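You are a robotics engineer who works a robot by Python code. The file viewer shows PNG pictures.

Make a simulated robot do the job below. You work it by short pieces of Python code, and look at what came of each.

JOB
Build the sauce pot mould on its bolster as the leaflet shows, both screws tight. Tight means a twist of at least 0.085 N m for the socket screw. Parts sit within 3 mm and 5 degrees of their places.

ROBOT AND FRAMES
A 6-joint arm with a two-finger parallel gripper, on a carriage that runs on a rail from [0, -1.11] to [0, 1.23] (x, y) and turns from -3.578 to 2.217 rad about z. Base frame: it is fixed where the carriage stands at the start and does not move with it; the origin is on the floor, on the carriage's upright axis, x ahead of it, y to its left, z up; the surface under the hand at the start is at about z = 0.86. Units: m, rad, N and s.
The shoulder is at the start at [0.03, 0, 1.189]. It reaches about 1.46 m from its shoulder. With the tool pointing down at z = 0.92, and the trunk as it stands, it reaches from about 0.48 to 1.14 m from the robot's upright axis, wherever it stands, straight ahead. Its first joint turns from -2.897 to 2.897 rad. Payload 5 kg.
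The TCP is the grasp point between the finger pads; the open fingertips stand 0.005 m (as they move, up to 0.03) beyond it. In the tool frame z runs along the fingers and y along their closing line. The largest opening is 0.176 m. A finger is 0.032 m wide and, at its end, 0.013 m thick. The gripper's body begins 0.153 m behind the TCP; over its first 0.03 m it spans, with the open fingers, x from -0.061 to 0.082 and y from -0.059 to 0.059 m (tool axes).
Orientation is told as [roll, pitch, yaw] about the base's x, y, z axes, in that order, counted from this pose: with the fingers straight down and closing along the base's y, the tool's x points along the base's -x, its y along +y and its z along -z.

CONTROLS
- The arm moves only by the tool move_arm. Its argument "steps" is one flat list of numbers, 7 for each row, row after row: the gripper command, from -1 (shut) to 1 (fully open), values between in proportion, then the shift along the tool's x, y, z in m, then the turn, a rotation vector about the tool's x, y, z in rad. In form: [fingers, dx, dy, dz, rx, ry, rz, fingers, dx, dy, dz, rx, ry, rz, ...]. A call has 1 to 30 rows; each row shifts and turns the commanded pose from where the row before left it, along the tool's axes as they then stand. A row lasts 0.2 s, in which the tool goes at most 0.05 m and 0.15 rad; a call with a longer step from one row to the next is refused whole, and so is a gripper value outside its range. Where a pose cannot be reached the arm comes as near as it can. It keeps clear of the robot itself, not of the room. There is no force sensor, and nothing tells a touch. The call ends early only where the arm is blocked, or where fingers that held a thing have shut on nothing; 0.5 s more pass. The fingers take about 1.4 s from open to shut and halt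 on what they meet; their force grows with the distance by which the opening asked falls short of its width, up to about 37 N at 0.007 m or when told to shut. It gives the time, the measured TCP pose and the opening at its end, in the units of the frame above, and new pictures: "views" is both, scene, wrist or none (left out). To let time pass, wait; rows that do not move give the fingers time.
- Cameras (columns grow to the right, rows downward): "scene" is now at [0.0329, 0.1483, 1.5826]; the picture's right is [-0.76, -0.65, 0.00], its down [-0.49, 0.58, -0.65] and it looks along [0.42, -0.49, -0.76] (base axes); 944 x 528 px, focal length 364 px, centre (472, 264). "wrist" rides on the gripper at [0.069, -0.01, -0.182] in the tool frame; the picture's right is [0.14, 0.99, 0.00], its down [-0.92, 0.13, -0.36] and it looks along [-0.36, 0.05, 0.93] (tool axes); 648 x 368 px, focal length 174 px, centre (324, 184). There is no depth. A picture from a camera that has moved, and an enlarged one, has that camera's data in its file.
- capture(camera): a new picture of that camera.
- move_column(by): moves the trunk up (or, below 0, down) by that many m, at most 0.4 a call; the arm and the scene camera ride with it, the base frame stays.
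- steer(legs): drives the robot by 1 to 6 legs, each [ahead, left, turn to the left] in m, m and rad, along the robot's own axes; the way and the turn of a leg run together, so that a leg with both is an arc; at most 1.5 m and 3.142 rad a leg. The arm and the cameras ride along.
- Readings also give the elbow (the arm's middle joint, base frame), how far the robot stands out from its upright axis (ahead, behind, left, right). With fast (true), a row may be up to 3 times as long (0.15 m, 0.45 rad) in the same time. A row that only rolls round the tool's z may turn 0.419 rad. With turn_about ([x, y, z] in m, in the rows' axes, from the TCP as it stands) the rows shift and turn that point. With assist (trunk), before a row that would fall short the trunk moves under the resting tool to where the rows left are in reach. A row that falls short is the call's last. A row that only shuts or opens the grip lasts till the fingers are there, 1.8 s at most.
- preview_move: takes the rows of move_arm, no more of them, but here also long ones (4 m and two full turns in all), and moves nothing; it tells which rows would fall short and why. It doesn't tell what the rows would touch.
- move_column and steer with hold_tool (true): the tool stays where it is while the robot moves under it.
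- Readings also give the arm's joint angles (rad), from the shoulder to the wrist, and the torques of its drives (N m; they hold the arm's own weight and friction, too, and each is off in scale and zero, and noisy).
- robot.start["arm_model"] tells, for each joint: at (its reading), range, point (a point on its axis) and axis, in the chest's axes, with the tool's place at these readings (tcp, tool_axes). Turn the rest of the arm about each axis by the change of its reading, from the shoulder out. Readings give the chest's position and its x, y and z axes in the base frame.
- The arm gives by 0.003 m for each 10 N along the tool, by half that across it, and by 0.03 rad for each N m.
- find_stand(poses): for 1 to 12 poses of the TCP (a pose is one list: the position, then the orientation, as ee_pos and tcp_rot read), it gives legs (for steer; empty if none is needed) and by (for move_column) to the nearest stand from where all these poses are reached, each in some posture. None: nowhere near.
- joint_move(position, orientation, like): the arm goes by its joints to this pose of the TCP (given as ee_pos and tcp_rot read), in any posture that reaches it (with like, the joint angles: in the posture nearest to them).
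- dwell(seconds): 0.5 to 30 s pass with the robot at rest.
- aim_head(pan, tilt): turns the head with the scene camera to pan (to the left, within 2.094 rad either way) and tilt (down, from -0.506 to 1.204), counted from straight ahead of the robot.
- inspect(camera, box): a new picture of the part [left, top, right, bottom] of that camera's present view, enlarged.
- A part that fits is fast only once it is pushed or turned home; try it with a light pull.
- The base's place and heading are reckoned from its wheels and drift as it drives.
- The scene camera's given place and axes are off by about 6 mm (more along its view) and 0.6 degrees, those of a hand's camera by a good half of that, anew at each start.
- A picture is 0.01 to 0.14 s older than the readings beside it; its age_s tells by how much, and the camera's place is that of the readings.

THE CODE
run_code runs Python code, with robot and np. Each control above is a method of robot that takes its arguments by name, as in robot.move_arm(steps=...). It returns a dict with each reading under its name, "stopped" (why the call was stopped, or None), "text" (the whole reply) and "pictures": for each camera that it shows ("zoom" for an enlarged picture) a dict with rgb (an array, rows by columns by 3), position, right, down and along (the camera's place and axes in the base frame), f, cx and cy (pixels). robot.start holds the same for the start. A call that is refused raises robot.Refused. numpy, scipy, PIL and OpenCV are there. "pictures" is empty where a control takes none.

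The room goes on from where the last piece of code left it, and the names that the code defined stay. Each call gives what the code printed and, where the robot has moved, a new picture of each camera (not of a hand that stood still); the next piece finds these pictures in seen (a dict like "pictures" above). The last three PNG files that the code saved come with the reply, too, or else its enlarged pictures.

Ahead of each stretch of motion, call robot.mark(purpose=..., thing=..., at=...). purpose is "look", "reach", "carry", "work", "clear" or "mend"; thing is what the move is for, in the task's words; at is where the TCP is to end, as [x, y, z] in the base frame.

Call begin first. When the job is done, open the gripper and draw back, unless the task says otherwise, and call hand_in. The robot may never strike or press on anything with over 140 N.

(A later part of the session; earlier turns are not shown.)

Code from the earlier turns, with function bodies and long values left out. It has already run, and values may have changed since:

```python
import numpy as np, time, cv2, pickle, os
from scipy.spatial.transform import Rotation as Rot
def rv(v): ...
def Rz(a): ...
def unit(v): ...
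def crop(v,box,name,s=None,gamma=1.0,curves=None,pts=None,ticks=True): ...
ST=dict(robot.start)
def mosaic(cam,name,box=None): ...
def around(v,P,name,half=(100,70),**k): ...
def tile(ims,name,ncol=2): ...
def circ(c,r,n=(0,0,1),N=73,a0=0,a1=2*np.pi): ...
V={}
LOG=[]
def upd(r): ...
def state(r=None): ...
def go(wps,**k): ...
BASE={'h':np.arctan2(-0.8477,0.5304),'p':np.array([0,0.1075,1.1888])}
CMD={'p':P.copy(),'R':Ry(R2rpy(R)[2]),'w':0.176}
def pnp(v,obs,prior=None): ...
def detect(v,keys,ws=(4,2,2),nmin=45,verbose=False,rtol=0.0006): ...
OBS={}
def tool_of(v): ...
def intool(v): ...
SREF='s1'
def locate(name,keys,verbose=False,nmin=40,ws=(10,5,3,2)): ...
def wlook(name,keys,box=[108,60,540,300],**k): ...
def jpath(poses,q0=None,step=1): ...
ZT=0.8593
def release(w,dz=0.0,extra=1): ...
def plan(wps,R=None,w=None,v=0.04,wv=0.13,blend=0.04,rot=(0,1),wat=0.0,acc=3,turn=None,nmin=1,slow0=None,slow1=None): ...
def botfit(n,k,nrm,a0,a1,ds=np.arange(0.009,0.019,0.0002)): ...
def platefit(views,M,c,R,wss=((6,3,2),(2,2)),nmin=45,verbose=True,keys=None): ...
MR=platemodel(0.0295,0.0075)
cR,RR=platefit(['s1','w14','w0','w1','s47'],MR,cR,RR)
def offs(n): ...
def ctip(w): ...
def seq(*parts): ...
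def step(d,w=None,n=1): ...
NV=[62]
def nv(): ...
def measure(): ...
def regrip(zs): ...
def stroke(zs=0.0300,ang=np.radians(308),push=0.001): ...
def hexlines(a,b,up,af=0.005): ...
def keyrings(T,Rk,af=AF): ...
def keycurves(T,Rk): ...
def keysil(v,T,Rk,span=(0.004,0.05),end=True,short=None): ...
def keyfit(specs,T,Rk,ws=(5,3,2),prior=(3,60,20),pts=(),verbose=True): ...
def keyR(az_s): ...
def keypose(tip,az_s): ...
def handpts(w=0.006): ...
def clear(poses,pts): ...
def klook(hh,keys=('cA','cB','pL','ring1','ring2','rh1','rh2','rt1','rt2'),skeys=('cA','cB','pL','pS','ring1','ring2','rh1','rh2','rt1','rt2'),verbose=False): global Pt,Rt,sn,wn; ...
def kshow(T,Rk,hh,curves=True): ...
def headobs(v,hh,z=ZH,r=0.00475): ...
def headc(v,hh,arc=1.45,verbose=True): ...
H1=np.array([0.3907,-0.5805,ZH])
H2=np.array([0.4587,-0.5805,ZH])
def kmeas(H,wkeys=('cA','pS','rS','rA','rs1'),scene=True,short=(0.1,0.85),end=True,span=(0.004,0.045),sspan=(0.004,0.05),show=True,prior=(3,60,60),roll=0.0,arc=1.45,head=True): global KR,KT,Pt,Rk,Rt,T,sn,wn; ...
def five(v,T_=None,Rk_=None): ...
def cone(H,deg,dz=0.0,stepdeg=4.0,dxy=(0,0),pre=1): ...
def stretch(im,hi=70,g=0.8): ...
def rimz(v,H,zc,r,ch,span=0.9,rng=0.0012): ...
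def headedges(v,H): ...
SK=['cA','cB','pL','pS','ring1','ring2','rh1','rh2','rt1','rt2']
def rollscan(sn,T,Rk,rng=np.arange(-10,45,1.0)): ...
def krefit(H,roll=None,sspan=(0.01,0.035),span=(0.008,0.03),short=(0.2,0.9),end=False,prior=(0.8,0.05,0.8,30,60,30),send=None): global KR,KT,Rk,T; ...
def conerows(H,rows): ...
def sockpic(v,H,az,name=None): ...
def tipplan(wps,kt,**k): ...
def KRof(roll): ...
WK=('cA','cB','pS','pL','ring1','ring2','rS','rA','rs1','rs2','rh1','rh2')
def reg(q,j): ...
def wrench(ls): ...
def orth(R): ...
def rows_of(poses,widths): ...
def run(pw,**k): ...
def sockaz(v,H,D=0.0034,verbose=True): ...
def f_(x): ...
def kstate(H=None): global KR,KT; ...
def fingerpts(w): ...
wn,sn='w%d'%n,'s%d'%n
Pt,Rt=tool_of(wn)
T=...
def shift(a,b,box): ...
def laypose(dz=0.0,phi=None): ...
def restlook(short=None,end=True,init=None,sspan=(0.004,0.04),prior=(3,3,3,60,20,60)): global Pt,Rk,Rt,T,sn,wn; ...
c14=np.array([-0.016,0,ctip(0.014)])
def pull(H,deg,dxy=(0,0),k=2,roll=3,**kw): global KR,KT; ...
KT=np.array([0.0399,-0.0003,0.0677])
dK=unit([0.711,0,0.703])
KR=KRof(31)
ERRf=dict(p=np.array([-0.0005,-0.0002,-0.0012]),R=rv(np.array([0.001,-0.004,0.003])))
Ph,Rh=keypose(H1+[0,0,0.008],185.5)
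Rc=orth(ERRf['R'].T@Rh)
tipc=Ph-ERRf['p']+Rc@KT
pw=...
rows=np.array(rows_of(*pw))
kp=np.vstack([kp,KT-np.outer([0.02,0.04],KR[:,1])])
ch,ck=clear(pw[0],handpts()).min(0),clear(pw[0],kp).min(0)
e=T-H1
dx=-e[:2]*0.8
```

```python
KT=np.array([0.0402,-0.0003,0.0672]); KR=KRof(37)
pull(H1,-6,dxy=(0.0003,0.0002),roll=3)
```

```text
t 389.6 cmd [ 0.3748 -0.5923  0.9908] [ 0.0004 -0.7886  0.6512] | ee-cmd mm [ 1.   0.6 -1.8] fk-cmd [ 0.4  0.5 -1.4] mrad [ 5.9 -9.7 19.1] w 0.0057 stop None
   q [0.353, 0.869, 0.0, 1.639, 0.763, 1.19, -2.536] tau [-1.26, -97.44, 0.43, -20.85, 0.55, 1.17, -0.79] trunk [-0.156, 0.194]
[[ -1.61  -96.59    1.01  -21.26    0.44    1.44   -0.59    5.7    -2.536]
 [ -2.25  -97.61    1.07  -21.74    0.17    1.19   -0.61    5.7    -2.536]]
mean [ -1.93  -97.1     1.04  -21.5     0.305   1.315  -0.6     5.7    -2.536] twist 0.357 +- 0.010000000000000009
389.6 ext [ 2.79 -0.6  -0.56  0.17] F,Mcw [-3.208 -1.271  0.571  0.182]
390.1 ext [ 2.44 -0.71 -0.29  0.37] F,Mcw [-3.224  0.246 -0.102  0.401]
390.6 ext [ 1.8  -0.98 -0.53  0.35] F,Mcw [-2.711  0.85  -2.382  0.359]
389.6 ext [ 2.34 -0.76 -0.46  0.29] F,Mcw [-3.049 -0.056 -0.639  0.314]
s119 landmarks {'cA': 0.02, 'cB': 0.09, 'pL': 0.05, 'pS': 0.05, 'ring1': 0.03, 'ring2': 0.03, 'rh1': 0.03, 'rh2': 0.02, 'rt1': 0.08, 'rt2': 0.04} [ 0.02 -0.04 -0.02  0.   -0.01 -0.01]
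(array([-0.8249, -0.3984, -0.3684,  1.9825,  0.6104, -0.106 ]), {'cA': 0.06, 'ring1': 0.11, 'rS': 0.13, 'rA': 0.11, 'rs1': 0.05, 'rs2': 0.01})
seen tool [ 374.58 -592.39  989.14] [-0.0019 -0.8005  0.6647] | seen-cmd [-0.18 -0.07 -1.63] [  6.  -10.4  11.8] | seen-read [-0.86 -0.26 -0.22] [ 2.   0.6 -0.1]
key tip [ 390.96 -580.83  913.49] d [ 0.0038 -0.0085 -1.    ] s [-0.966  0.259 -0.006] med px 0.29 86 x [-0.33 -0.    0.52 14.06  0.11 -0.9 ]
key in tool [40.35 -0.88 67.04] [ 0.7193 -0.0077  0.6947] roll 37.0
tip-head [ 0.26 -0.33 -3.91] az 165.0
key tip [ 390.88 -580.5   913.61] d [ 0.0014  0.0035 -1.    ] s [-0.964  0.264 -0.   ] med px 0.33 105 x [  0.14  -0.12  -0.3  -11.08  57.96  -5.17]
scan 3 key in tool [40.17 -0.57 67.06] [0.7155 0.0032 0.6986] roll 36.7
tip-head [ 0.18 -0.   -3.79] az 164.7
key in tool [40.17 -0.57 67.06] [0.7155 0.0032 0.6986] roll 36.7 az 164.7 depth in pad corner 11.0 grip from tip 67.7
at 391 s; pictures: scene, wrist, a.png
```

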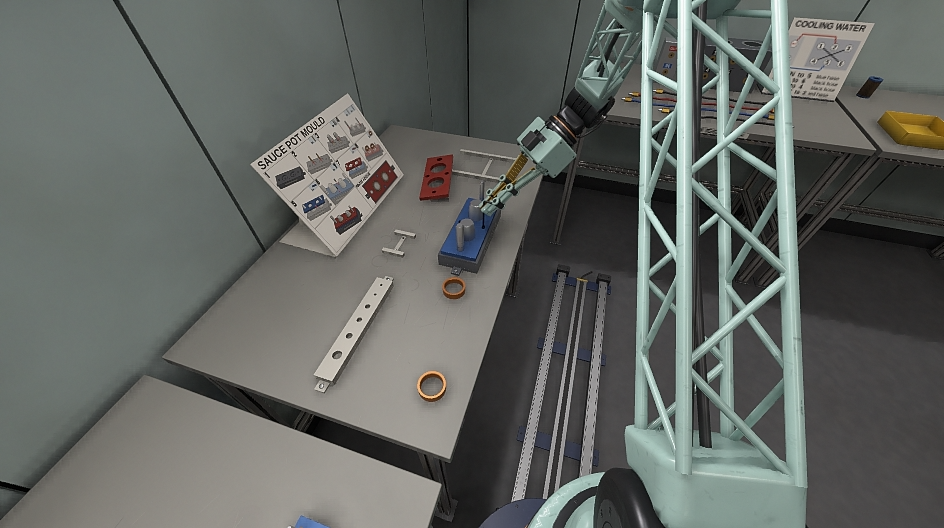

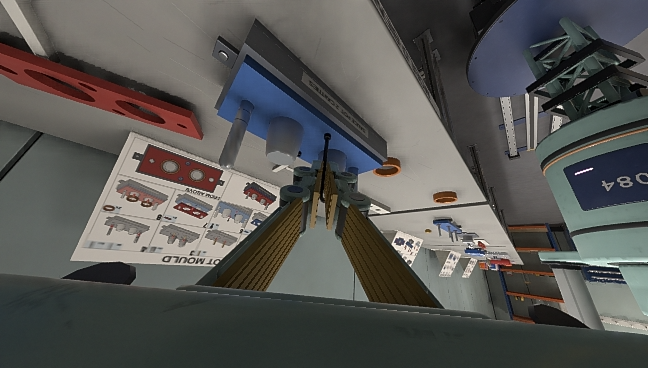

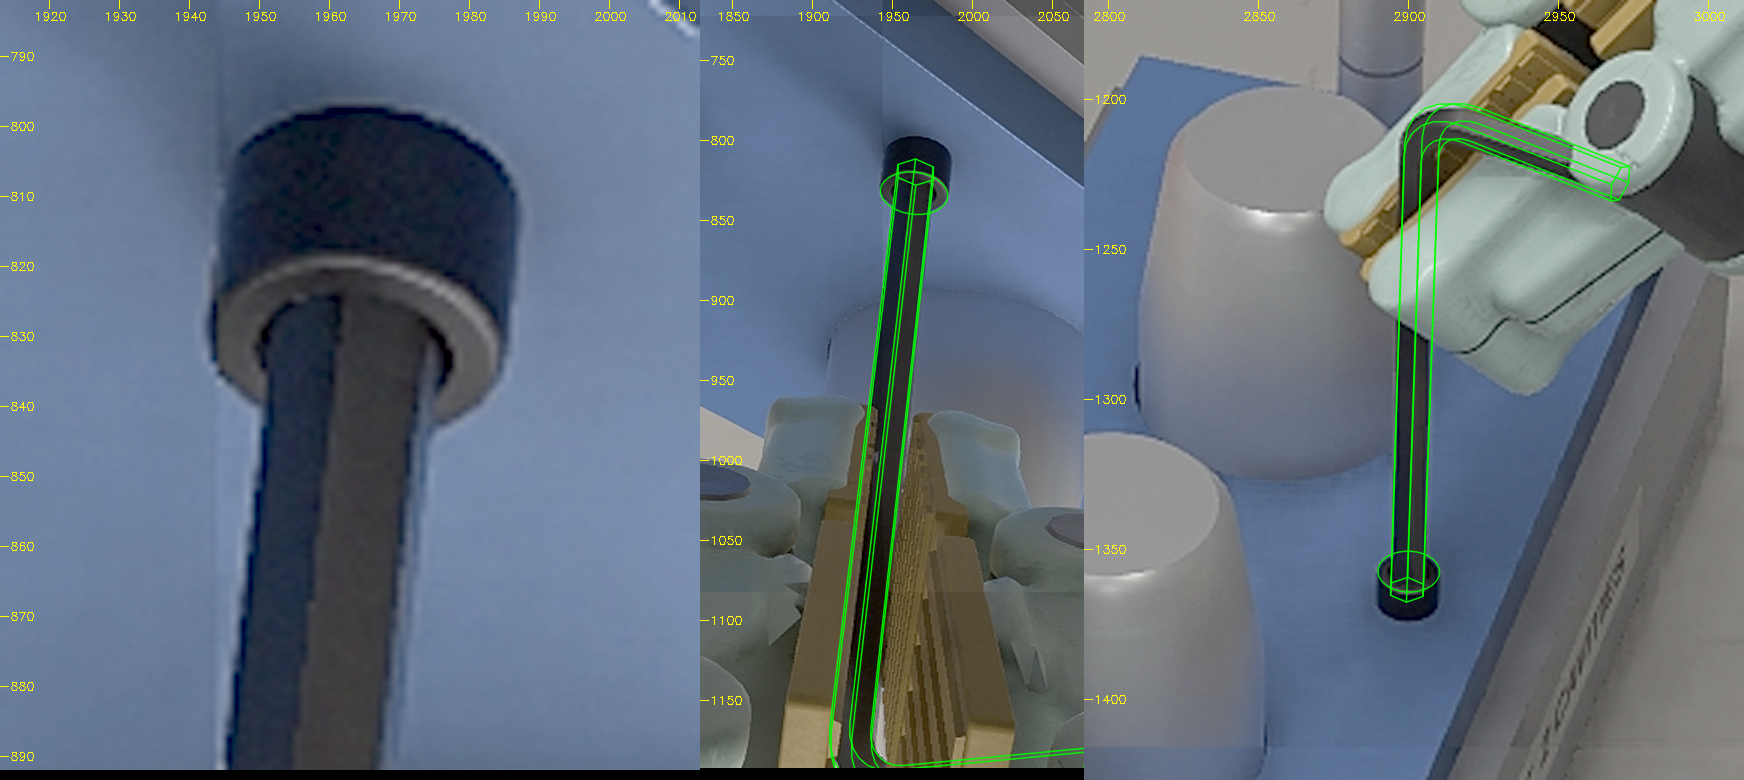

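```python
KT=np.array([0.0398,-0.0003,0.0674]); dK=unit([0.715,0,0.699]); nK=unit(np.cross([0,1,0],dK)); KR=KRof(32)
KTw=np.array([0.598,-0.4435,0.8743]); PHI=0
ERRl=dict(p=np.array([0.0002,0.0012,-0.0002]),R=rv(np.array([0.0,-0.007,0.001])))
Pl,Rl=laypose(0.011)
pwa=conerows(H1,[(1.5,0.0),(4,0.0),(6,0.0004),(7.5,0.002),(8,0.005)])
pw=seq(lambda:pwa,lambda:plan([CMD['p']+[0,0,0.065],[0.52,-0.555,1.06],np.r_[Pl[:2],Pl[2]+0.08],Pl-ERRl['p']],R=orth(ERRl['R'].T@Rl),v=0.028,wv=0.145,rot=(0.1,0.9),slow0=(0.001,0.005),slow1=(0.006,0.008),blend=0.05))
rows=np.array(rows_of(*pw)); kp=keyrings(KT,KR).mean(1); kp=np.vstack([kp,KT-np.outer([0.02,0.04],KR[:,1])])
ch,ck=clear(pw[0],handpts()).min(0),clear(pw[0],kp).min(0); print(len(pw[0]),np.round(ch,3),np.round(ck,3),abs(rows[:,1:4]).max()); jpath(pw[0],step=4)
print(np.round([P+R@KT for P,R in pw[0]],3))
```

```text
30 [0.071 0.052 0.033 0.019 0.131 0.015] [0.051 0.097 0.027 0.035 0.136 0.026] 0.02206115
[ 0.375 -0.593  0.991] [ 0.35  0.87  0.    1.63  0.75  1.19 -2.53]
[ 0.377 -0.594  0.996] [ 0.33  0.89  0.    1.56  0.68  1.27 -2.54]
[ 0.39  -0.591  1.05 ] [ 0.31  0.82  0.    1.56  0.66  1.29 -2.36]
[ 0.455 -0.573  1.06 ] [ 0.18  0.78  0.    1.54  0.57  1.21 -1.66]
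[ 0.508 -0.557  1.055] [ 0.07  0.82  0.    1.43  0.44  1.27 -0.96]
[ 0.553 -0.54   1.029] [-0.01  0.92  0.    1.28  0.37  1.41 -0.31]
[ 0.59  -0.523  0.98 ] [-0.05  1.07  0.    1.11  0.39  1.57  0.27]
[ 0.598 -0.52   0.909] [-0.05  1.18  0.    1.04  0.41  1.6   0.48]
[[ 0.391 -0.581  0.915]
 [ 0.391 -0.581  0.915]
 [ 0.391 -0.581  0.915]
 [ 0.391 -0.58   0.917]
 [ 0.391 -0.58   0.92 ]
 [ 0.391 -0.58   0.922]
 [ 0.391 -0.58   0.933]
 [ 0.393 -0.58   0.953]
 [ 0.399 -0.575  0.973]
 [ 0.411 -0.568  0.982]
 [ 0.422 -0.561  0.985]
 [ 0.433 -0.553  0.986]
 [ 0.443 -0.545  0.988]
 [ 0.453 -0.537  0.99 ]
 [ 0.464 -0.529  0.993]
 [ 0.474 -0.521  0.994]
 [ 0.485 -0.512  0.995]
 [ 0.496 -0.504  0.995]
 [ 0.508 -0.495  0.993]
 [ 0.519 -0.486  0.99 ]
 [ 0.531 -0.478  0.986]
 [ 0.544 -0.47   0.981]
 [ 0.557 -0.462  0.974]
 [ 0.57  -0.455  0.966]
 [ 0.582 -0.45   0.954]
 [ 0.592 -0.446  0.937]
 [ 0.598 -0.444  0.916]
 [ 0.598 -0.445  0.898]
 [ 0.598 -0.445  0.889]
 [ 0.598 -0.445  0.886]]
at 391 s; pictures: none, as the robot has not moved
```

```python
robot.mark(purpose='carry',thing='hex key',at=[float(x) for x in laypose()[0]])
run(pw); restlook(prior=(3,3,3,30,20,30))
print(sockaz(wn,H1),sockaz(wn,H2)); tile([sockpic(wn,H1,-3),sockpic(wn,H2,-3)],'c.png')
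print('corner',(Pt+Rt@c14)*1e3)
```

```text
t 397.0 cmd [ 0.5981 -0.5203  0.9059] [-0.0098  0.7741 -1.5786] | ee-cmd mm [ 0.5  2.3 -0.3] fk-cmd [-0.1  1.9 -0.6] mrad [-1.6 -8.7  9.3] w 0.0057 stop None
   q [-0.052, 1.178, 0.0, 1.051, 0.408, 1.587, 0.464] tau [-4.46, -116.08, 0.71, -25.57, 0.89, 1.85, -0.89] trunk [-0.156, 0.194]
w120 landmarks {'cB': 0.95, 'pL': 0.6, 'ring1': 0.03, 'rh1': 0.14, 'rh2': 0.05, 'rt1': 0.09, 'rt2': 0.16} [ 0.2  -0.64  0.25 -0.68 -0.43 -0.83]
seen tool [ 598.65 -518.97  905.64] [ 0.0032  0.7705 -1.561 ] | seen-cmd [ 0.55  1.31 -0.23] [-3.6 -9.3  8.6] | seen-read [ 0.34 -0.77  0.21] [-0.7 -0.4 -0.8]
s120 landmarks {'cA': 0.06, 'cB': 0.0, 'pL': 0.03, 'pS': 0.02, 'ring1': 0.04, 'ring2': 0.03, 'rh1': 0.03, 'rh2': 0.04, 'rt1': 0.07, 'rt2': 0.03} [-0.   -0.02 -0.02  0.    0.01 -0.02]
key tip [ 598.03 -443.71  885.38] d [0.0001 1.     0.0017] s [ 0.847 -0.001  0.532] med px 0.13 101 x [ 0.37 -0.25  0.21  0.42 -0.34 -9.26]
key in tool [39.89 -0.1  66.96] [0.7187 0.0076 0.6953] roll 32.0 az -0.1 depth in pad corner 10.6 grip from tip 67.5
(55, 10.5) (58, 12.0)
corner [ 598.6534 -510.5202  873.9647]
at 397 s; pictures: scene, wrist, a.png, c.png
```

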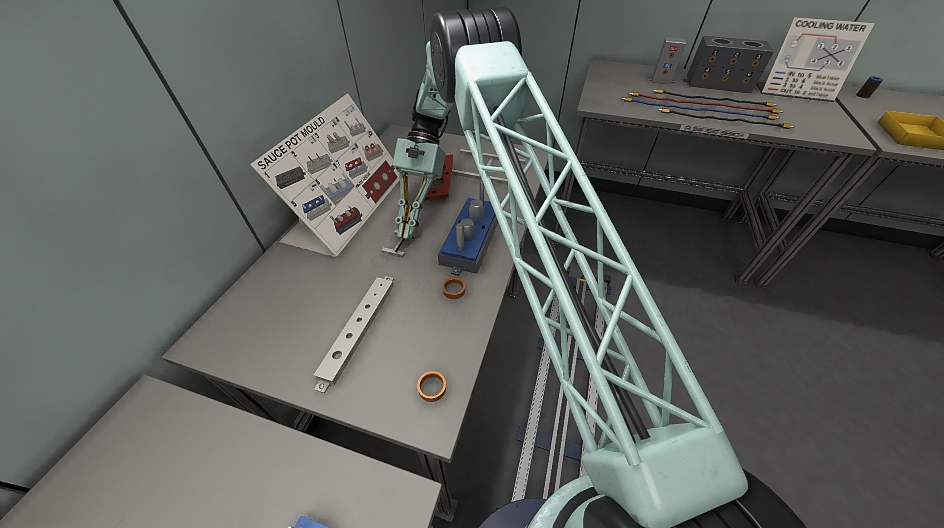

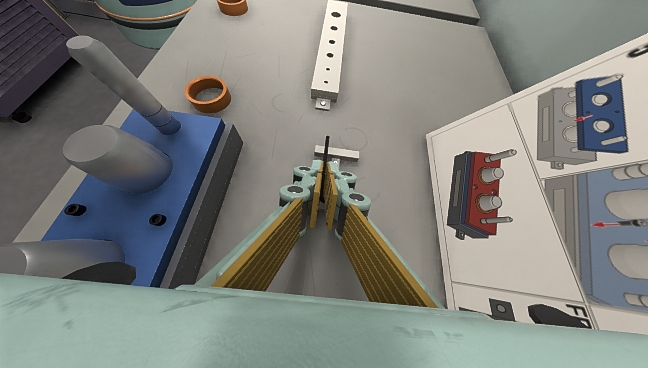

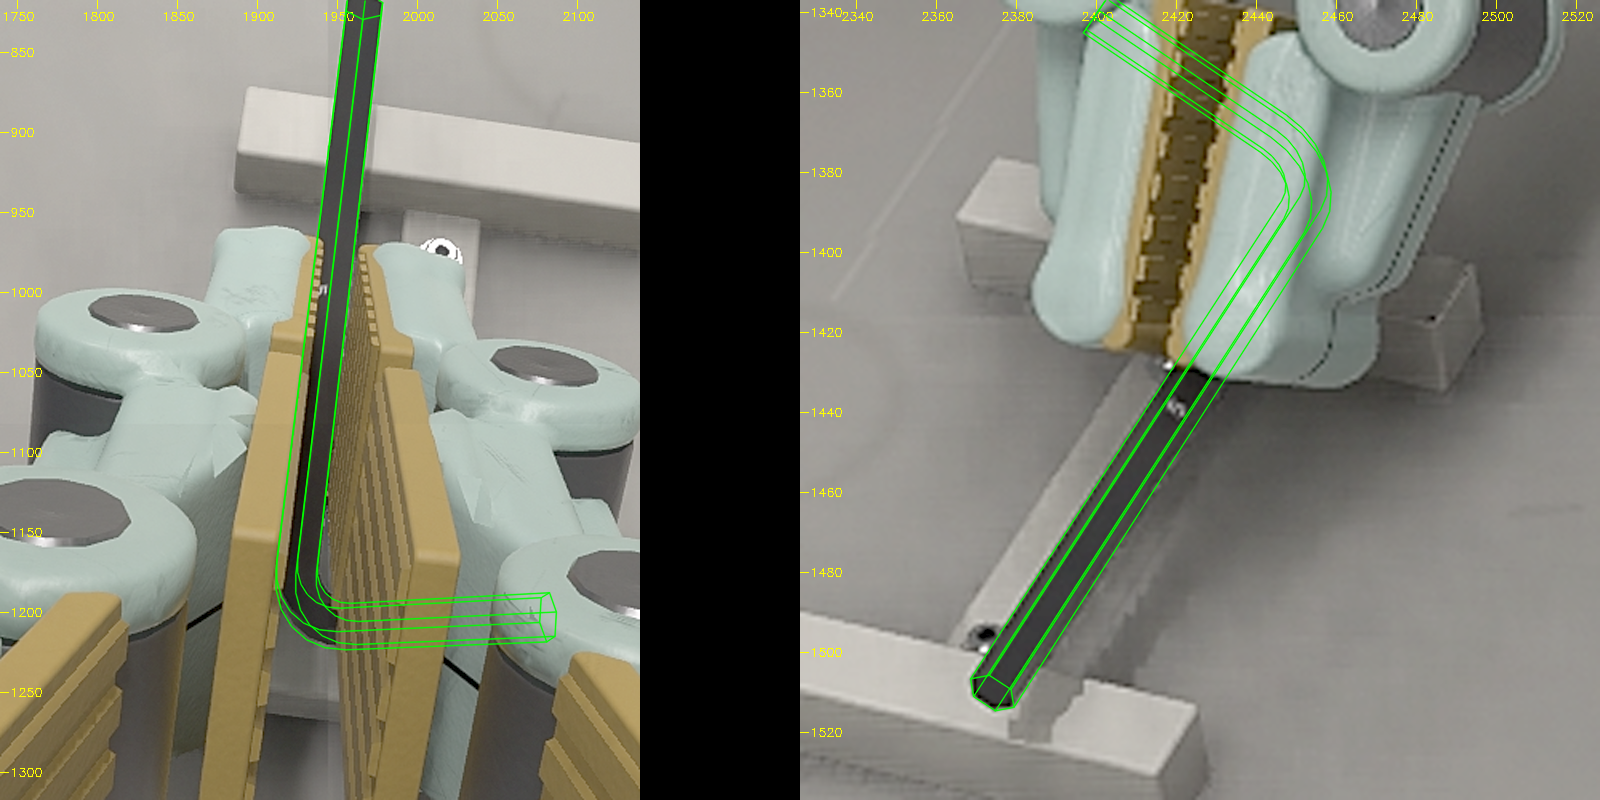

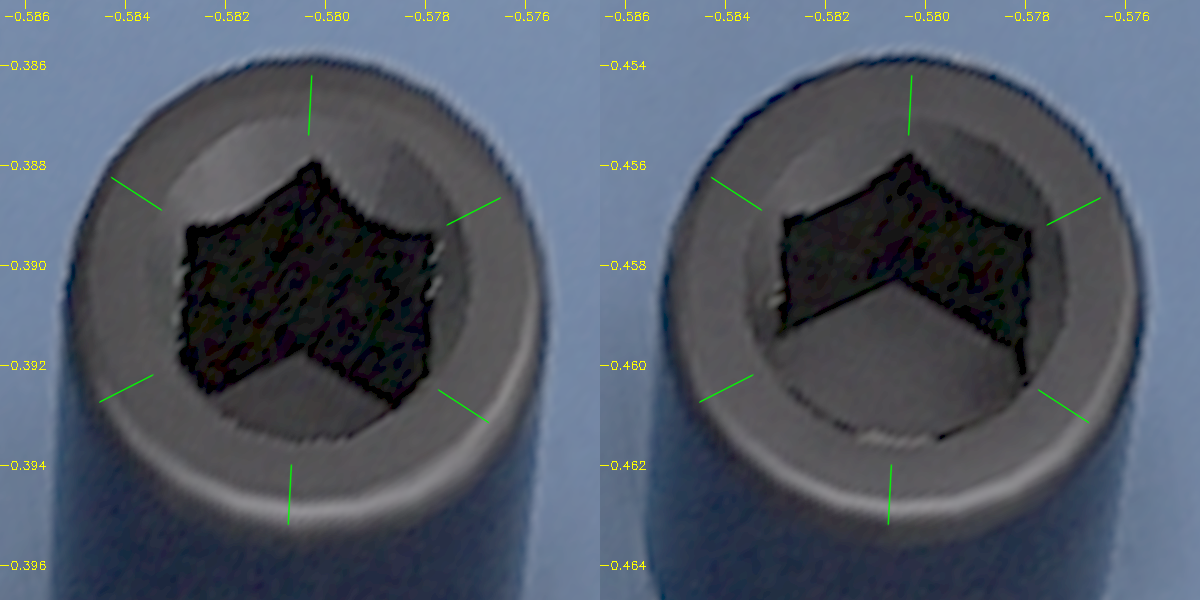

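```python
pw=seq(lambda:plan([CMD['p']+[0,0,-0.0107]],v=0.004,acc=2),lambda:step([0,0,0],n=1))
run(pw)
robot.mark(purpose='clear',thing='hex key',at=[float(x) for x in CMD['p']+[0,-0.02,0.05]])
release(0.015,extra=2)
restlook(init=(KTw+[0.0015,0,-0.0004],np.eye(3)))
print(MR); print(cR,RR)
c_,R_=platefit(['s87','s119','w87','w90','w101','w107','w114','w115'],MR,cR,orth(RR),nmin=55)
for v in ('s87','s119'):
    a=np.arctan2(*(c_-V[v]['p'])[[1,0]])
    for k in ('rA','rB'): print(v,k,botfit(v,k,R_[:,2],a-0.6,a+0.6))
```

```text
t 398.2 cmd [ 0.5981 -0.5203  0.8952] [-0.0098  0.7741 -1.5786] | ee-cmd mm [ 0.   1.5 -0.6] fk-cmd [ 0.8  1.4 -0.4] mrad [ 2.4 -5.8  1.7] w 0.0057 stop None
   q [-0.051, 1.192, 0.0, 1.044, 0.412, 1.583, 0.468] tau [-4.14, -111.72, 0.59, -24.09, 0.22, 1.17, -1.01] trunk [-0.156, 0.194]
t 399.4 cmd [ 0.5981 -0.5203  0.8952] [-0.0098  0.7741 -1.5786] | ee-cmd mm [ 1.1  1.4 -0.8] fk-cmd [ 1.1  0.9 -0.8] mrad [ 0.6 -7.9  2.5] w 0.015 stop None
   q [-0.051, 1.192, 0.0, 1.044, 0.412, 1.581, 0.466] tau [-4.18, -114.52, 0.29, -24.09, 0.73, 1.63, -0.88] trunk [-0.156, 0.194]
w121 landmarks {'cB': 1.11, 'pL': 0.62, 'ring1': 0.1, 'rh1': 0.13, 'rh2': 0.05, 'rt1': 0.11, 'rt2': 0.17} [-1.15 -0.87 -0.22 -0.04 -0.02 -1.7 ]
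seen tool [ 598.16 -520.01  894.14] [ 0.0009  0.775  -1.5709] | seen-cmd [ 0.06  0.27 -1.03] [ 1.  -7.6  0.3] | seen-read [-1.01 -0.89 -0.23] [-0.  -0.  -1.7]
s121 landmarks {'cA': 0.06, 'cB': 0.02, 'pL': 0.1, 'ring1': 0.02, 'ring2': 0.02, 'rh1': 0.03, 'rh2': 0.01, 'rt1': 0.05, 'rt2': 0.04} [ 0.02 -0.04 -0.05 -0.02  0.01  0.  ]
key tip [ 600.77 -444.53  873.9 ] d [ 0.0156  0.9999 -0.0067] s [ 1.    -0.015  0.021] med px 0.05 96 x [  1.27  -1.03   0.    -6.88 -20.96 -15.52]
key in tool [39.76  2.54 67.27] [0.7096 0.0149 0.7045] roll 1.2 az -0.9 depth in pad corner 11.1 grip from tip 67.5
{'L': ([0.098, 0, 0], 0.0104), 'S': ([-0.098, 0, 0], 0.0074), 'B': ([0.044, 0, 0], 0.0295), 'A': ([-0.044, 0, 0], 0.0295), 's1': ([0, 0.034, 0], 0.0075), 's2': ([0, -0.034, 0], 0.0075)}
[ 0.6287 -0.8292  0.8797] [[ 0.2761  0.9453  0.1735]
 [-0.9611  0.2716  0.05  ]
 [ 0.0002 -0.1806  0.9836]]
plate [ 628.7142 -829.2585  879.6973] long [ 0.276  -0.9612 -0.    ] up [0.1737 0.0498 0.9835] [('L', np.float64(20.6)), ('S', np.float64(14.67)), ('B', np.float64(58.69)), ('A', np.float64(58.73)), ('s1', np.float64(15.69)), ('s2', np.float64(15.6)), ('L', np.float64(20.61)), ('S', np.float64(14.66)), ('B', np.float64(58.75)), ('A', np.float64(58.75)), ('s1', np.float64(15.65)), ('s2', np.float64(15.6)), ('S', np.float64(14.76)), ('A', np.float64(58.83)), ('s1', np.float64(15.76)), ('L', np.float64(20.65)), ('S', np.float64(14.56)), ('B', np.float64(58.73)), ('A', np.float64(58.71)), ('s1', np.float64(15.61)), ('s2', np.float64(15.7)), ('S', np.float64(14.78)), ('A', np.float64(58.85)), ('s1', np.float64(15.76)), ('L', np.float64(20.68)), ('S', np.float64(14.74)), ('B', np.float64(58.8)), ('A', np.float64(58.8)), ('s1', np.float64(15.63)), ('s2', np.float64(15.75)), ('S', np.float64(14.78)), ('A', np.float64(58.84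)), ('s1', np.float64(15.75)), ('S', np.float64(14.76)), ('A', np.float64(58.82)), ('s1', np.float64(15.75)), ('s2', np.float64(15.76))] res 0.6
Traceback (most recent call last):
  File "code156", line 10, in <module>
    for k in ('rA','rB'): print(v,k,botfit(v,k,R_[:,2],a-0.6,a+0.6))
                                    ~~~~~~^^^^^^^^^^^^^^^^^^^^^^^^^
  File "code62", line 3, in botfit
    c,r=F[k]; out=[]
    ^^^
ValueError: too many values to unpack (expected 2)
at 399 s; pictures: scene, wrist, a.png
```

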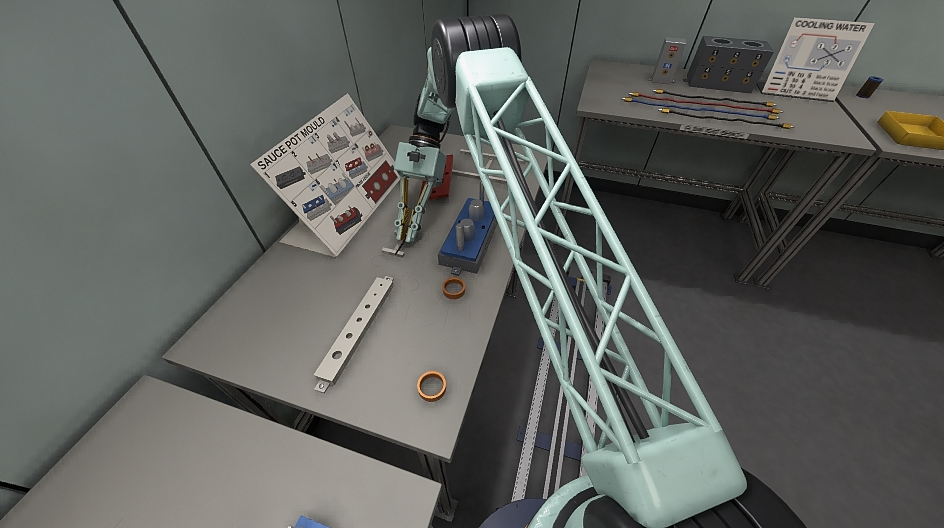

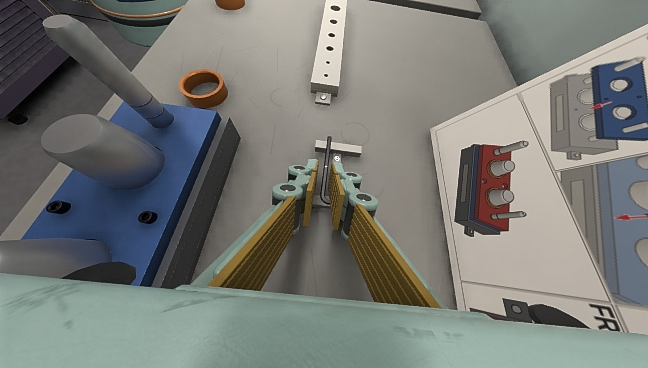

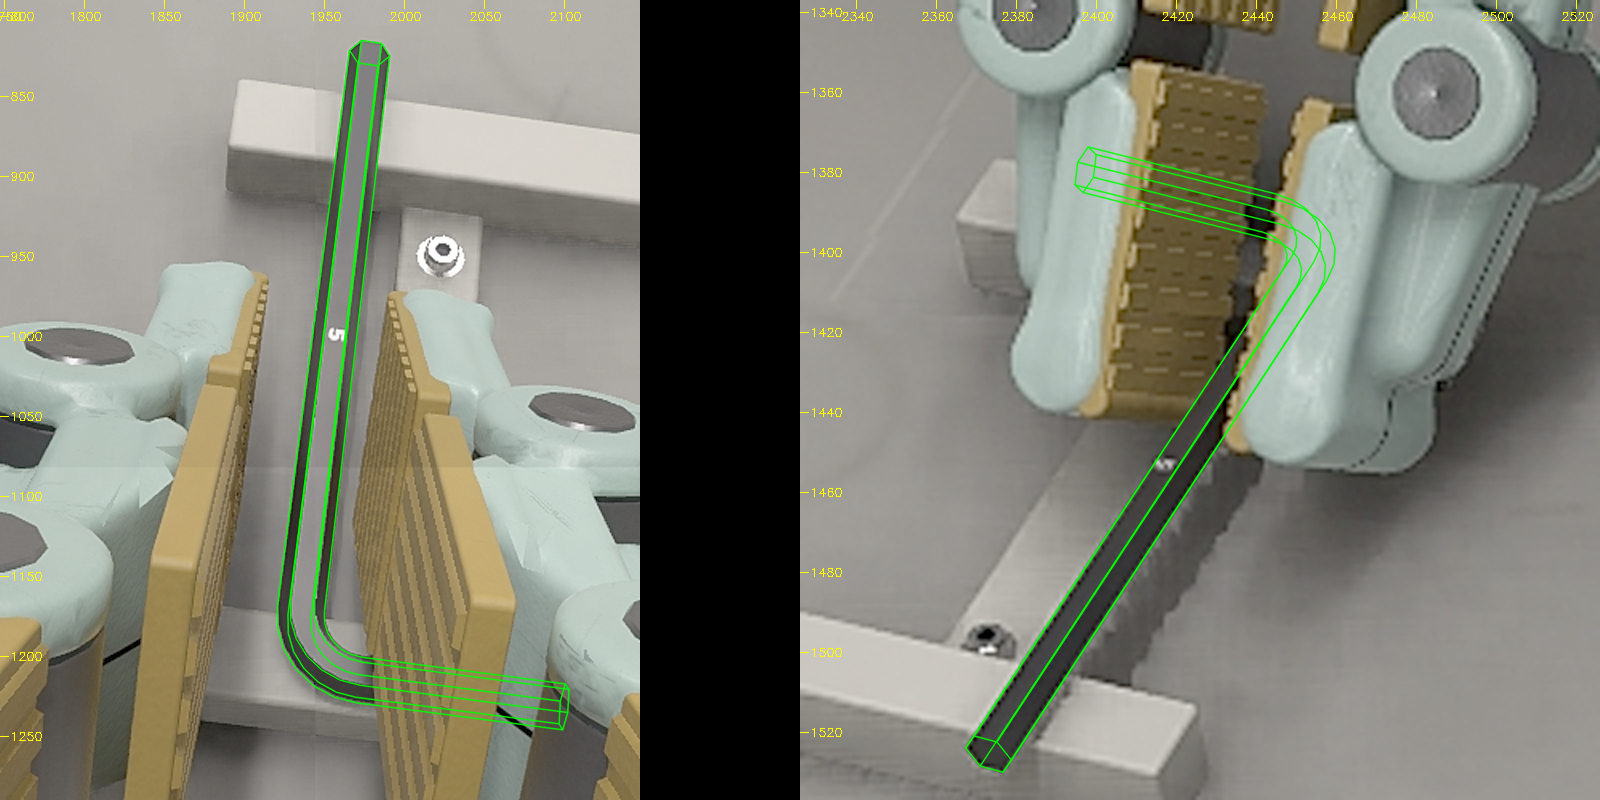

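```python
cR,RR=c_.copy(),orth(R_)
def platecurves(c,R,M=None,t=0.012):
    box=np.array([[1,1],[1,-1],[-1,-1],[-1,1],[1,1]])*[0.12,0.048]
    cv=[c+np.c_[box,np.full(5,-z)]@R.T for z in (0,t)]
    return cv+[circ(c+R@np.array(x),r,n=R[:,2]) for x,r in (M or {}).values()]
MR={'L':([0.098,0,0],0.01035),'S':([-0.098,0,0],0.00735),'B':([0.044,0,0],0.02938),'A':([-0.044,0,0],0.02938),'s1':([0,0.034,0],0.00785),'s2':([0,-0.034,0],0.00785)}
RG=np.array([-RR[:,0],np.cross(-RR[:,2],-RR[:,0]),-RR[:,2]]).T; print(RG,np.linalg.det(RG))
wP=0.110; PG=cR+RR[:,2]*(ctip(0.096)-0.0088)
for w in (0.096,wP):
    X=PG+fingerpts(w)[:8]@RG.T; print(w,np.round(X[np.argsort(X[:,2])[:2]]-[0,0,ZT],4))
fc=[PG+np.array([[x,s*(wP/2+y),ctip(wP)] for x,y in ((-.016,0),(.016,0),(.016,.013),(-.016,.013),(-.016,0))])@RG.T for s in (1,-1)]
tile([around('s119',cR,None,half=(220,170),s=2.2,gamma=0.7,curves=platecurves(cR,RR,MR)+fc),around('w107',cR,None,half=(520,250),s=0.9,gamma=0.7,curves=platecurves(cR,RR,MR)+fc)],'a.png')
ERRp=dict(p=np.array([0.0005,0.0008,-0.0005]),R=rv(np.array([-0.001,-0.007,0.002])))
hov=PG+RR[:,2]*0.022
pw=plan([CMD['p']+[0,-0.004,0.07],hov+RR[:,2]*0.05,hov-ERRp['p']],R=orth(ERRp['R'].T@RG),w=wP,wat=0.12,v=0.04,wv=0.12,rot=(0.1,0.85),slow0=(0.012,0.007),slow1=(0.004,0.01),blend=0.045)
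jpath(pw[0],step=2); print(np.round([(P+fingerpts(w)@R.T)[:,2].min() for (P,R),w in zip(*pw)],3),pw[1])
print(robot.preview_move(steps=[float(x) for r in rows_of(*pw) for x in r])['text'])
```

```text
[[-0.276   0.9453 -0.1737]
 [ 0.9612  0.2714 -0.0498]
 [ 0.     -0.1807 -0.9835]] 0.9999999999999998
0.096 [[ 0.6893 -0.8285  0.0007]
 [ 0.6804 -0.7978  0.0007]]
0.11 [[ 0.6962 -0.8265  0.0014]
 [ 0.6874 -0.7958  0.0014]]
[ 0.598 -0.52   0.898] [-0.05  1.19  0.    1.04  0.41  1.59  0.48]
[ 0.598 -0.521  0.913] [-0.05  1.18  0.    1.04  0.41  1.6   0.48]
[ 0.6   -0.539  0.957] [-0.05  1.13  0.    1.01  0.37  1.63  0.5 ]
[ 0.611 -0.609  0.966] [-0.07  1.16  0.    0.84  0.23  1.62  0.5 ]
[ 0.621 -0.673  0.967] [-0.09  1.17  0.    0.74  0.07  1.55  0.47]
[ 0.632 -0.741  0.968] [-0.11  1.2   0.    0.66 -0.08  1.46  0.45]
[ 0.641 -0.812  0.96 ] [-0.1   1.33  0.    0.37 -0.17  1.52  0.4 ]
[ 0.636 -0.828  0.924] [-0.09  1.45  0.    0.15 -0.17  1.61  0.37]
[0.866 0.872 0.881 0.9   0.927 0.934 0.933 0.933 0.932 0.931 0.931 0.931 0.922 0.9   0.886 0.882] [0.015, 0.015, 0.015, 0.015, 0.11, 0.11, 0.11, 0.11, 0.11, 0.11, 0.11, 0.11, 0.11, 0.11, 0.11, 0.11]
every row is in reach
at 399 s; pictures: scene, wrist, a.png
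```

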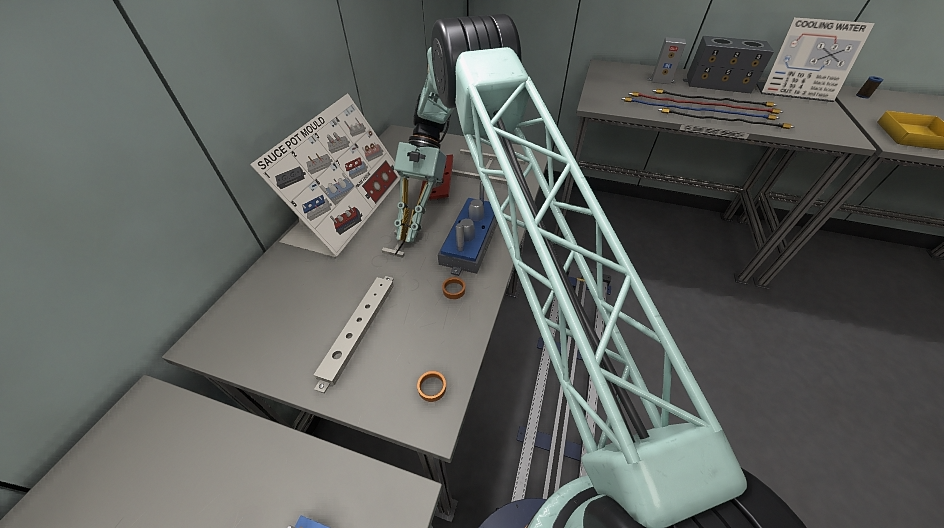

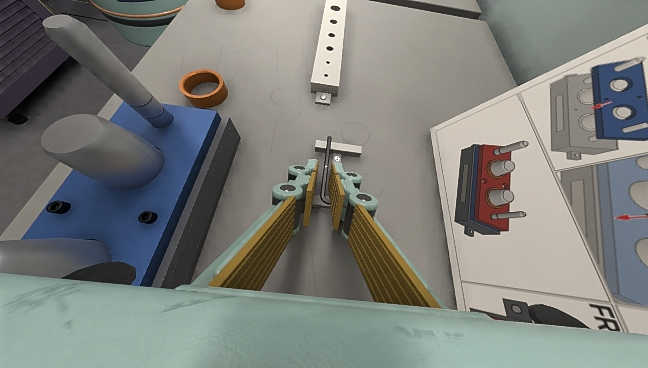

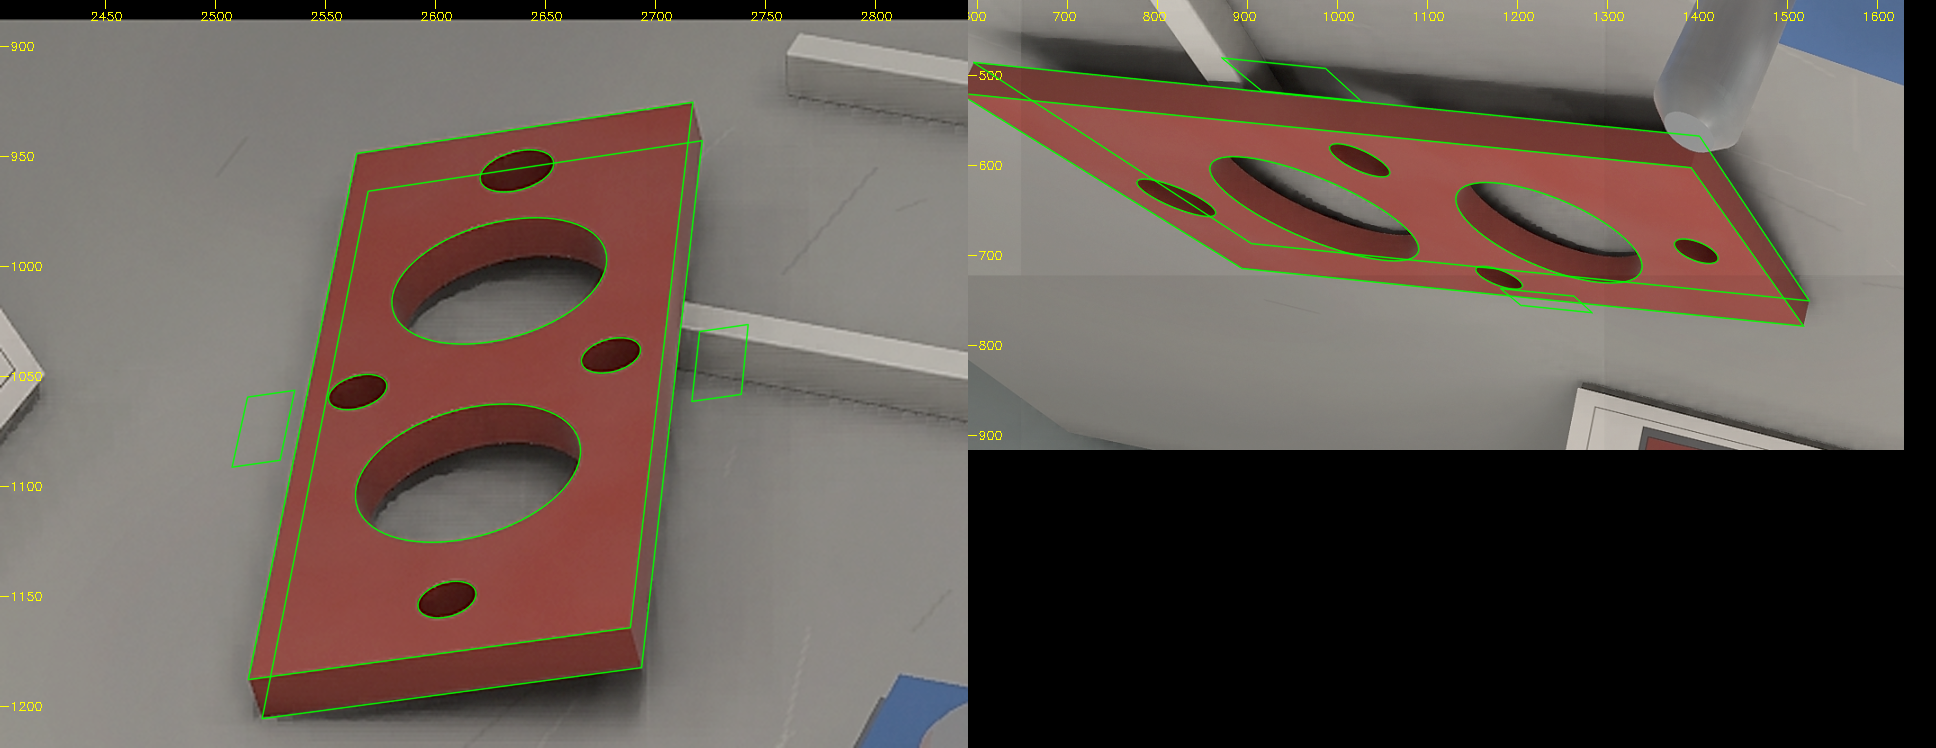

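```python
robot.mark(purpose='clear',thing='hex key',at=[0.603,-0.545,0.98])
Rm=orth(rv(0.25*Rot.from_matrix(RG@CMD['R'].T).as_rotvec())@CMD['R'])
go([CMD['p']+[0,-0.002,0.05],[0.603,-0.545,0.98]],R=Rm,w=wP,wat=0.6,v=0.03,wv=0.1,rot=(0.3,1.0),slow0=(0.012,0.007),blend=0.03)
print(BASE,ST['chest position'],ST['robot x, y, heading'],SREF)
chest0=np.array(ST['chest position']); hd=ST['robot x, y, heading'][2]; dy=-0.10
robot.mark(purpose='reach',thing='red plate',at=[float(x) for x in PG])
r=upd(robot.steer(legs=[[float(dy*np.sin(hd)),float(dy*np.cos(hd)),0.0]])); print(r['text'])
```

```text
t 401.6 cmd [ 0.603 -0.545  0.98 ] [-0.0349  0.5768 -1.5094] | ee-cmd mm [0.6 0.3 0.3] fk-cmd [-0.4 -0.2 -0.4] mrad [-0.2 -2.7  2.4] w 0.1099 stop None
   q [-0.087, 1.058, 0.0, 1.068, 0.276, 1.531, 0.487] tau [-4.95, -111.22, 0.92, -27.3, 0.61, 1.45, -0.98] trunk [-0.156, 0.194]
{'h': np.float64(-1.0116987923609426), 'p': array([0.    , 0.1075, 1.1888])} [-0.0006, 0.1088, 1.1893] [0.002, 0.1106, -1.014] s1
t: 402.9
ee_pos: [0.6016, -0.6446, 0.9799]
tcp_rot: [-0.027, 0.575, -1.506]
width: 0.1099
joint angles: [-0.087, 1.058, 0.0, 1.066, 0.278, 1.531, 0.485]
joint torques: [-4.6, -113.09, 0.36, -26.41, 0.39, 1.31, -0.99]
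elbow: [0.3704, -0.4854, 1.4671]
trunk travel left (down, up): [-0.156, 0.194]
robot x, y, heading: [-0.0017, 0.012, -1.016]
stands out: [1.217, 1.302, 0.882, 0.829]
chest position: [-0.0, 0.0107, 1.1881]
chest axes: [[0.5289, -0.8487, 0.0], [0.8487, 0.5289, 0.0], [0.0, 0.0, 1.0]]
head pan, tilt: [-0.25, 0.82]
at 403 s; pictures: scene, wrist
```

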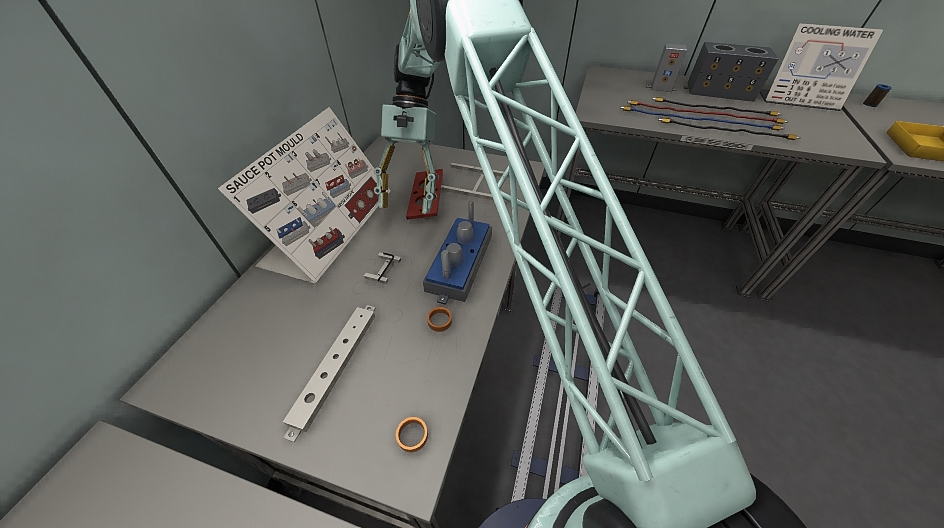

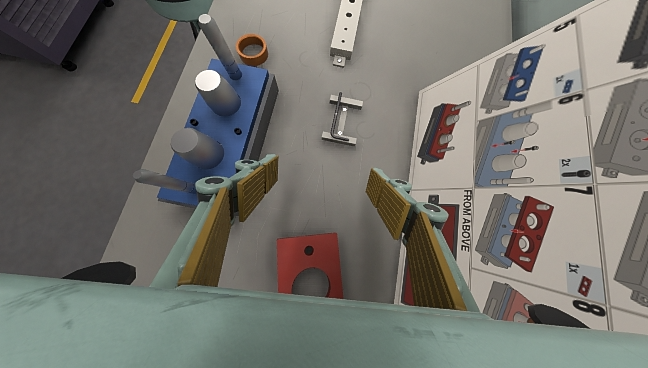

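```python
ODO=dict(p=np.zeros(3),h=0.0)
def upd(r):
    d={k:v for k,v in r.items() if k!='pictures'}
    d['ee_raw']=list(d['ee_pos']); d['rot_raw']=list(d['tcp_rot']); d['ee_pos']=list(np.array(d['ee_pos'])+ODO['p']); d['tcp_rot']=list(np.array(d['tcp_rot'])+[0,0,ODO['h']])
    ST.update(d); LOG.append(d); return r
def rebase(prev,keys,box):
    global SREF,sn
    sn='s%d'%nv(); v=mosaic('scene',sn,box)
    for ws in ((8,5,3,2),(3,2,2),(2,2)):
        o=detect(v,keys,ws=ws,nmin=45); x=pnp(v,o,(3,2))
    print(x[1]); OBS[sn]=o; a=V[prev]; dR=Rot.from_matrix(v['R']@a['R'].T).as_rotvec(); print('camera moved',(v['p']-a['p'])*1e3,'turned',dR*1e3,'given',(v['p0']-a['p0'])*1e3)
    Q=Rz(dR[2]); t=v['p']-Q@a['p']; return Q,t,dR[2]
Q_,t_,dh=rebase('s121',SK+['rS','rA'],[300,150,600,470]); print(Q_@BASE['p']+t_-BASE['p'])
```

```text
{'cA': 0.08, 'cB': 0.02, 'pL': 0.02, 'pS': 0.03, 'ring1': 0.04, 'ring2': 0.04, 'rh1': 0.01, 'rh2': 0.05, 'rt1': 0.07, 'rt2': 0.04, 'rS': 0.06}
camera moved [ -0.203  -98.4009   0.1109] turned [-0.0011  0.0132 -1.6175] given [ -0.2 -98.5   0. ]
[-0.0003 -0.0981  0.0001]
at 403 s; pictures: 2514_zoom.png, 2515_zoom.png, 2516_zoom.png
```

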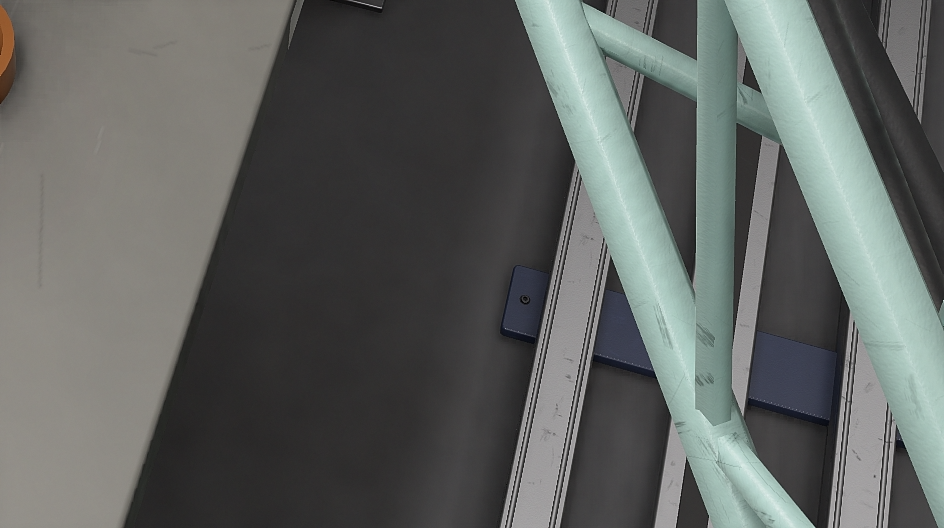

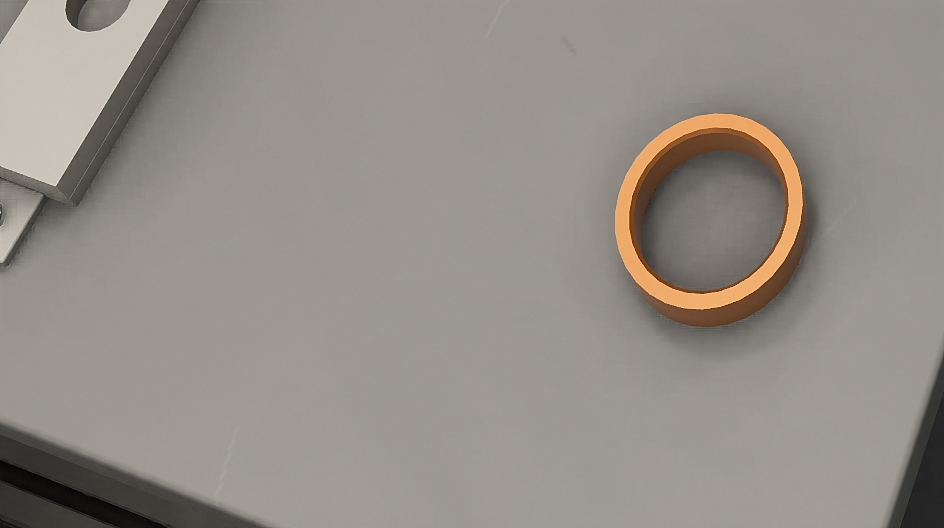

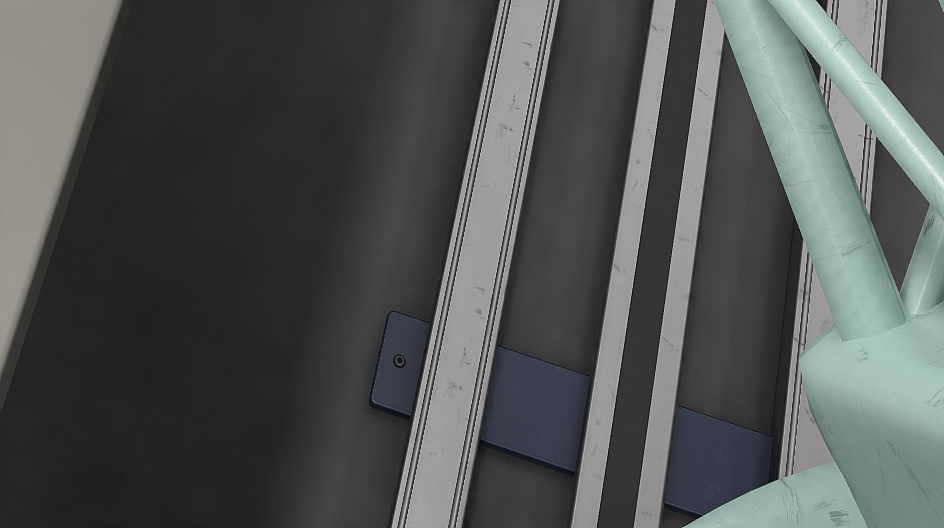

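```python
def applybase(Q,t,dh):
    BASE['p']=Q@BASE['p']+t; BASE['h']+=dh; CMD['p']=Q@CMD['p']+t; CMD['R']=orth(Q@CMD['R']); state()
applybase(Q_,t_,dh)
wn='w%d'%NV[0]; wlook(wn,['cA','cB','pS','pL','ring1','rh1','rh2','rt1','rS'],box=[108,0,432,300])
ERRp=dict(p=np.array([0.0005,0.0,-0.0005]),R=rv(np.array([-0.001,-0.006,0.002])))
hov=PG+RR[:,2]*0.018
pw=plan([hov+RR[:,2]*0.05,hov-ERRp['p']],R=orth(ERRp['R'].T@RG),v=0.035,wv=0.12,rot=(0.0,0.8),slow1=(0.004,0.01),blend=0.045); jpath(pw[0],step=3)
run(pw)
def plook(keys,box=[108,0,540,300],scene=True):
    global wn,sn,Pt,Rt
    n=nv(); wn,sn='w%d'%n,'s%d'%n
    wlook(wn,keys,box=box); Pt,Rt=tool_of(wn)
    if scene: mosaic('scene',sn,[300,120,600,470]); locate(sn,SK)
plook(['cA','cB','pS','pL','rS','rA','rB','rL','rs1','rs2'])
cP,RPl=platefit([intool(wn)],MR,Rt.T@(cR-Pt),Rt.T@RR)
crop(wn,[1200,300,2800,1750],'a.png',curves=platecurves(cR,RR,MR))
```

```text
t 402.9 cmd [ 0.6017 -0.6441  0.9801] [-0.0349  0.5768 -1.5111] | ee-cmd mm [-0.1 -0.5 -0.2] fk-cmd [ 0.8 -0.7  0.2] mrad [-0.6 -6.4  3. ] w 0.1099 stop None
   q [-0.087, 1.058, 0.0, 1.066, 0.278, 1.531, 0.485] tau [-4.6, -113.09, 0.36, -26.41, 0.39, 1.31, -0.99] trunk [-0.156, 0.194]
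w122 landmarks {'cA': 0.28, 'cB': 0.38, 'pS': 0.27, 'pL': 0.6, 'ring1': 0.18, 'rh1': 0.13, 'rh2': 0.1, 'rt1': 0.08, 'rS': 0.06} [ 0.38 -0.45  0.05  0.66  1.37 -0.79]
seen tool [ 602.17 -645.01  980.2 ] [-0.0289  0.5763 -1.5062] | seen-cmd [ 0.51 -0.94  0.09] [-0.2 -5.1  1.6] | seen-read [ 0.16 -0.33  0.08] [ 0.7  1.4 -0.8]
[ 0.603 -0.651  0.98 ] [-0.09  1.06  0.    1.05  0.26  1.53  0.49]
[ 0.62  -0.723  0.974] [-0.12  1.07  0.    0.96  0.08  1.42  0.49]
[ 0.639 -0.811  0.959] [-0.16  1.08  0.    0.94 -0.17  1.21  0.51]
[ 0.635 -0.827  0.917] [-0.15  1.14  0.    0.92 -0.18  1.18  0.51]
t 405.3 cmd [ 0.6347 -0.8274  0.9167] [-0.1872  0.0027 -1.2932] | ee-cmd mm [ 0.7 -2.4  0.5] fk-cmd [ 1.7 -1.4 -0.4] mrad [ 3.3 -7.6  1.7] w 0.1099 stop None
   q [-0.147, 1.138, 0.0, 0.911, -0.175, 1.176, 0.499] tau [-4.66, -118.36, 1.01, -29.33, -1.32, 0.38, -0.98] trunk [-0.156, 0.194]
w123 landmarks {'rS': 0.05, 'rA': 0.14, 'rB': 0.11, 'rL': 0.14, 'rs1': 0.11, 'rs2': 0.04} [ 0.02  0.23 -0.39  0.34  0.22 -0.86]
seen tool [ 635.79 -829.03  916.35] [-0.1794  0.0048 -1.2928] | seen-cmd [ 1.12 -1.62 -0.37] [ 4.2 -6.9  0.4] | seen-read [-0.08  0.29 -0.42] [ 0.3  0.2 -0.9]
s123 landmarks {'cA': 0.09, 'cB': 0.05, 'pL': 0.08, 'ring1': 0.03, 'ring2': 0.02, 'rh1': 0.04, 'rh2': 0.04, 'rt1': 0.09, 'rt2': 0.05} [-0.06  0.07  0.07 -0.    0.03  0.01]
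plate [ 1.5772 -0.2548 37.2666] long [-1.      0.0009 -0.0054] up [ 0.0054  0.0002 -1.    ] [('L', np.float64(20.84)), ('S', np.float64(15.04)), ('B', np.float64(58.92)), ('A', np.float64(59.06)), ('s1', np.float64(15.93)), ('s2', np.float64(16.01))] res 0.12
at 405 s; pictures: scene, wrist, a.png
```

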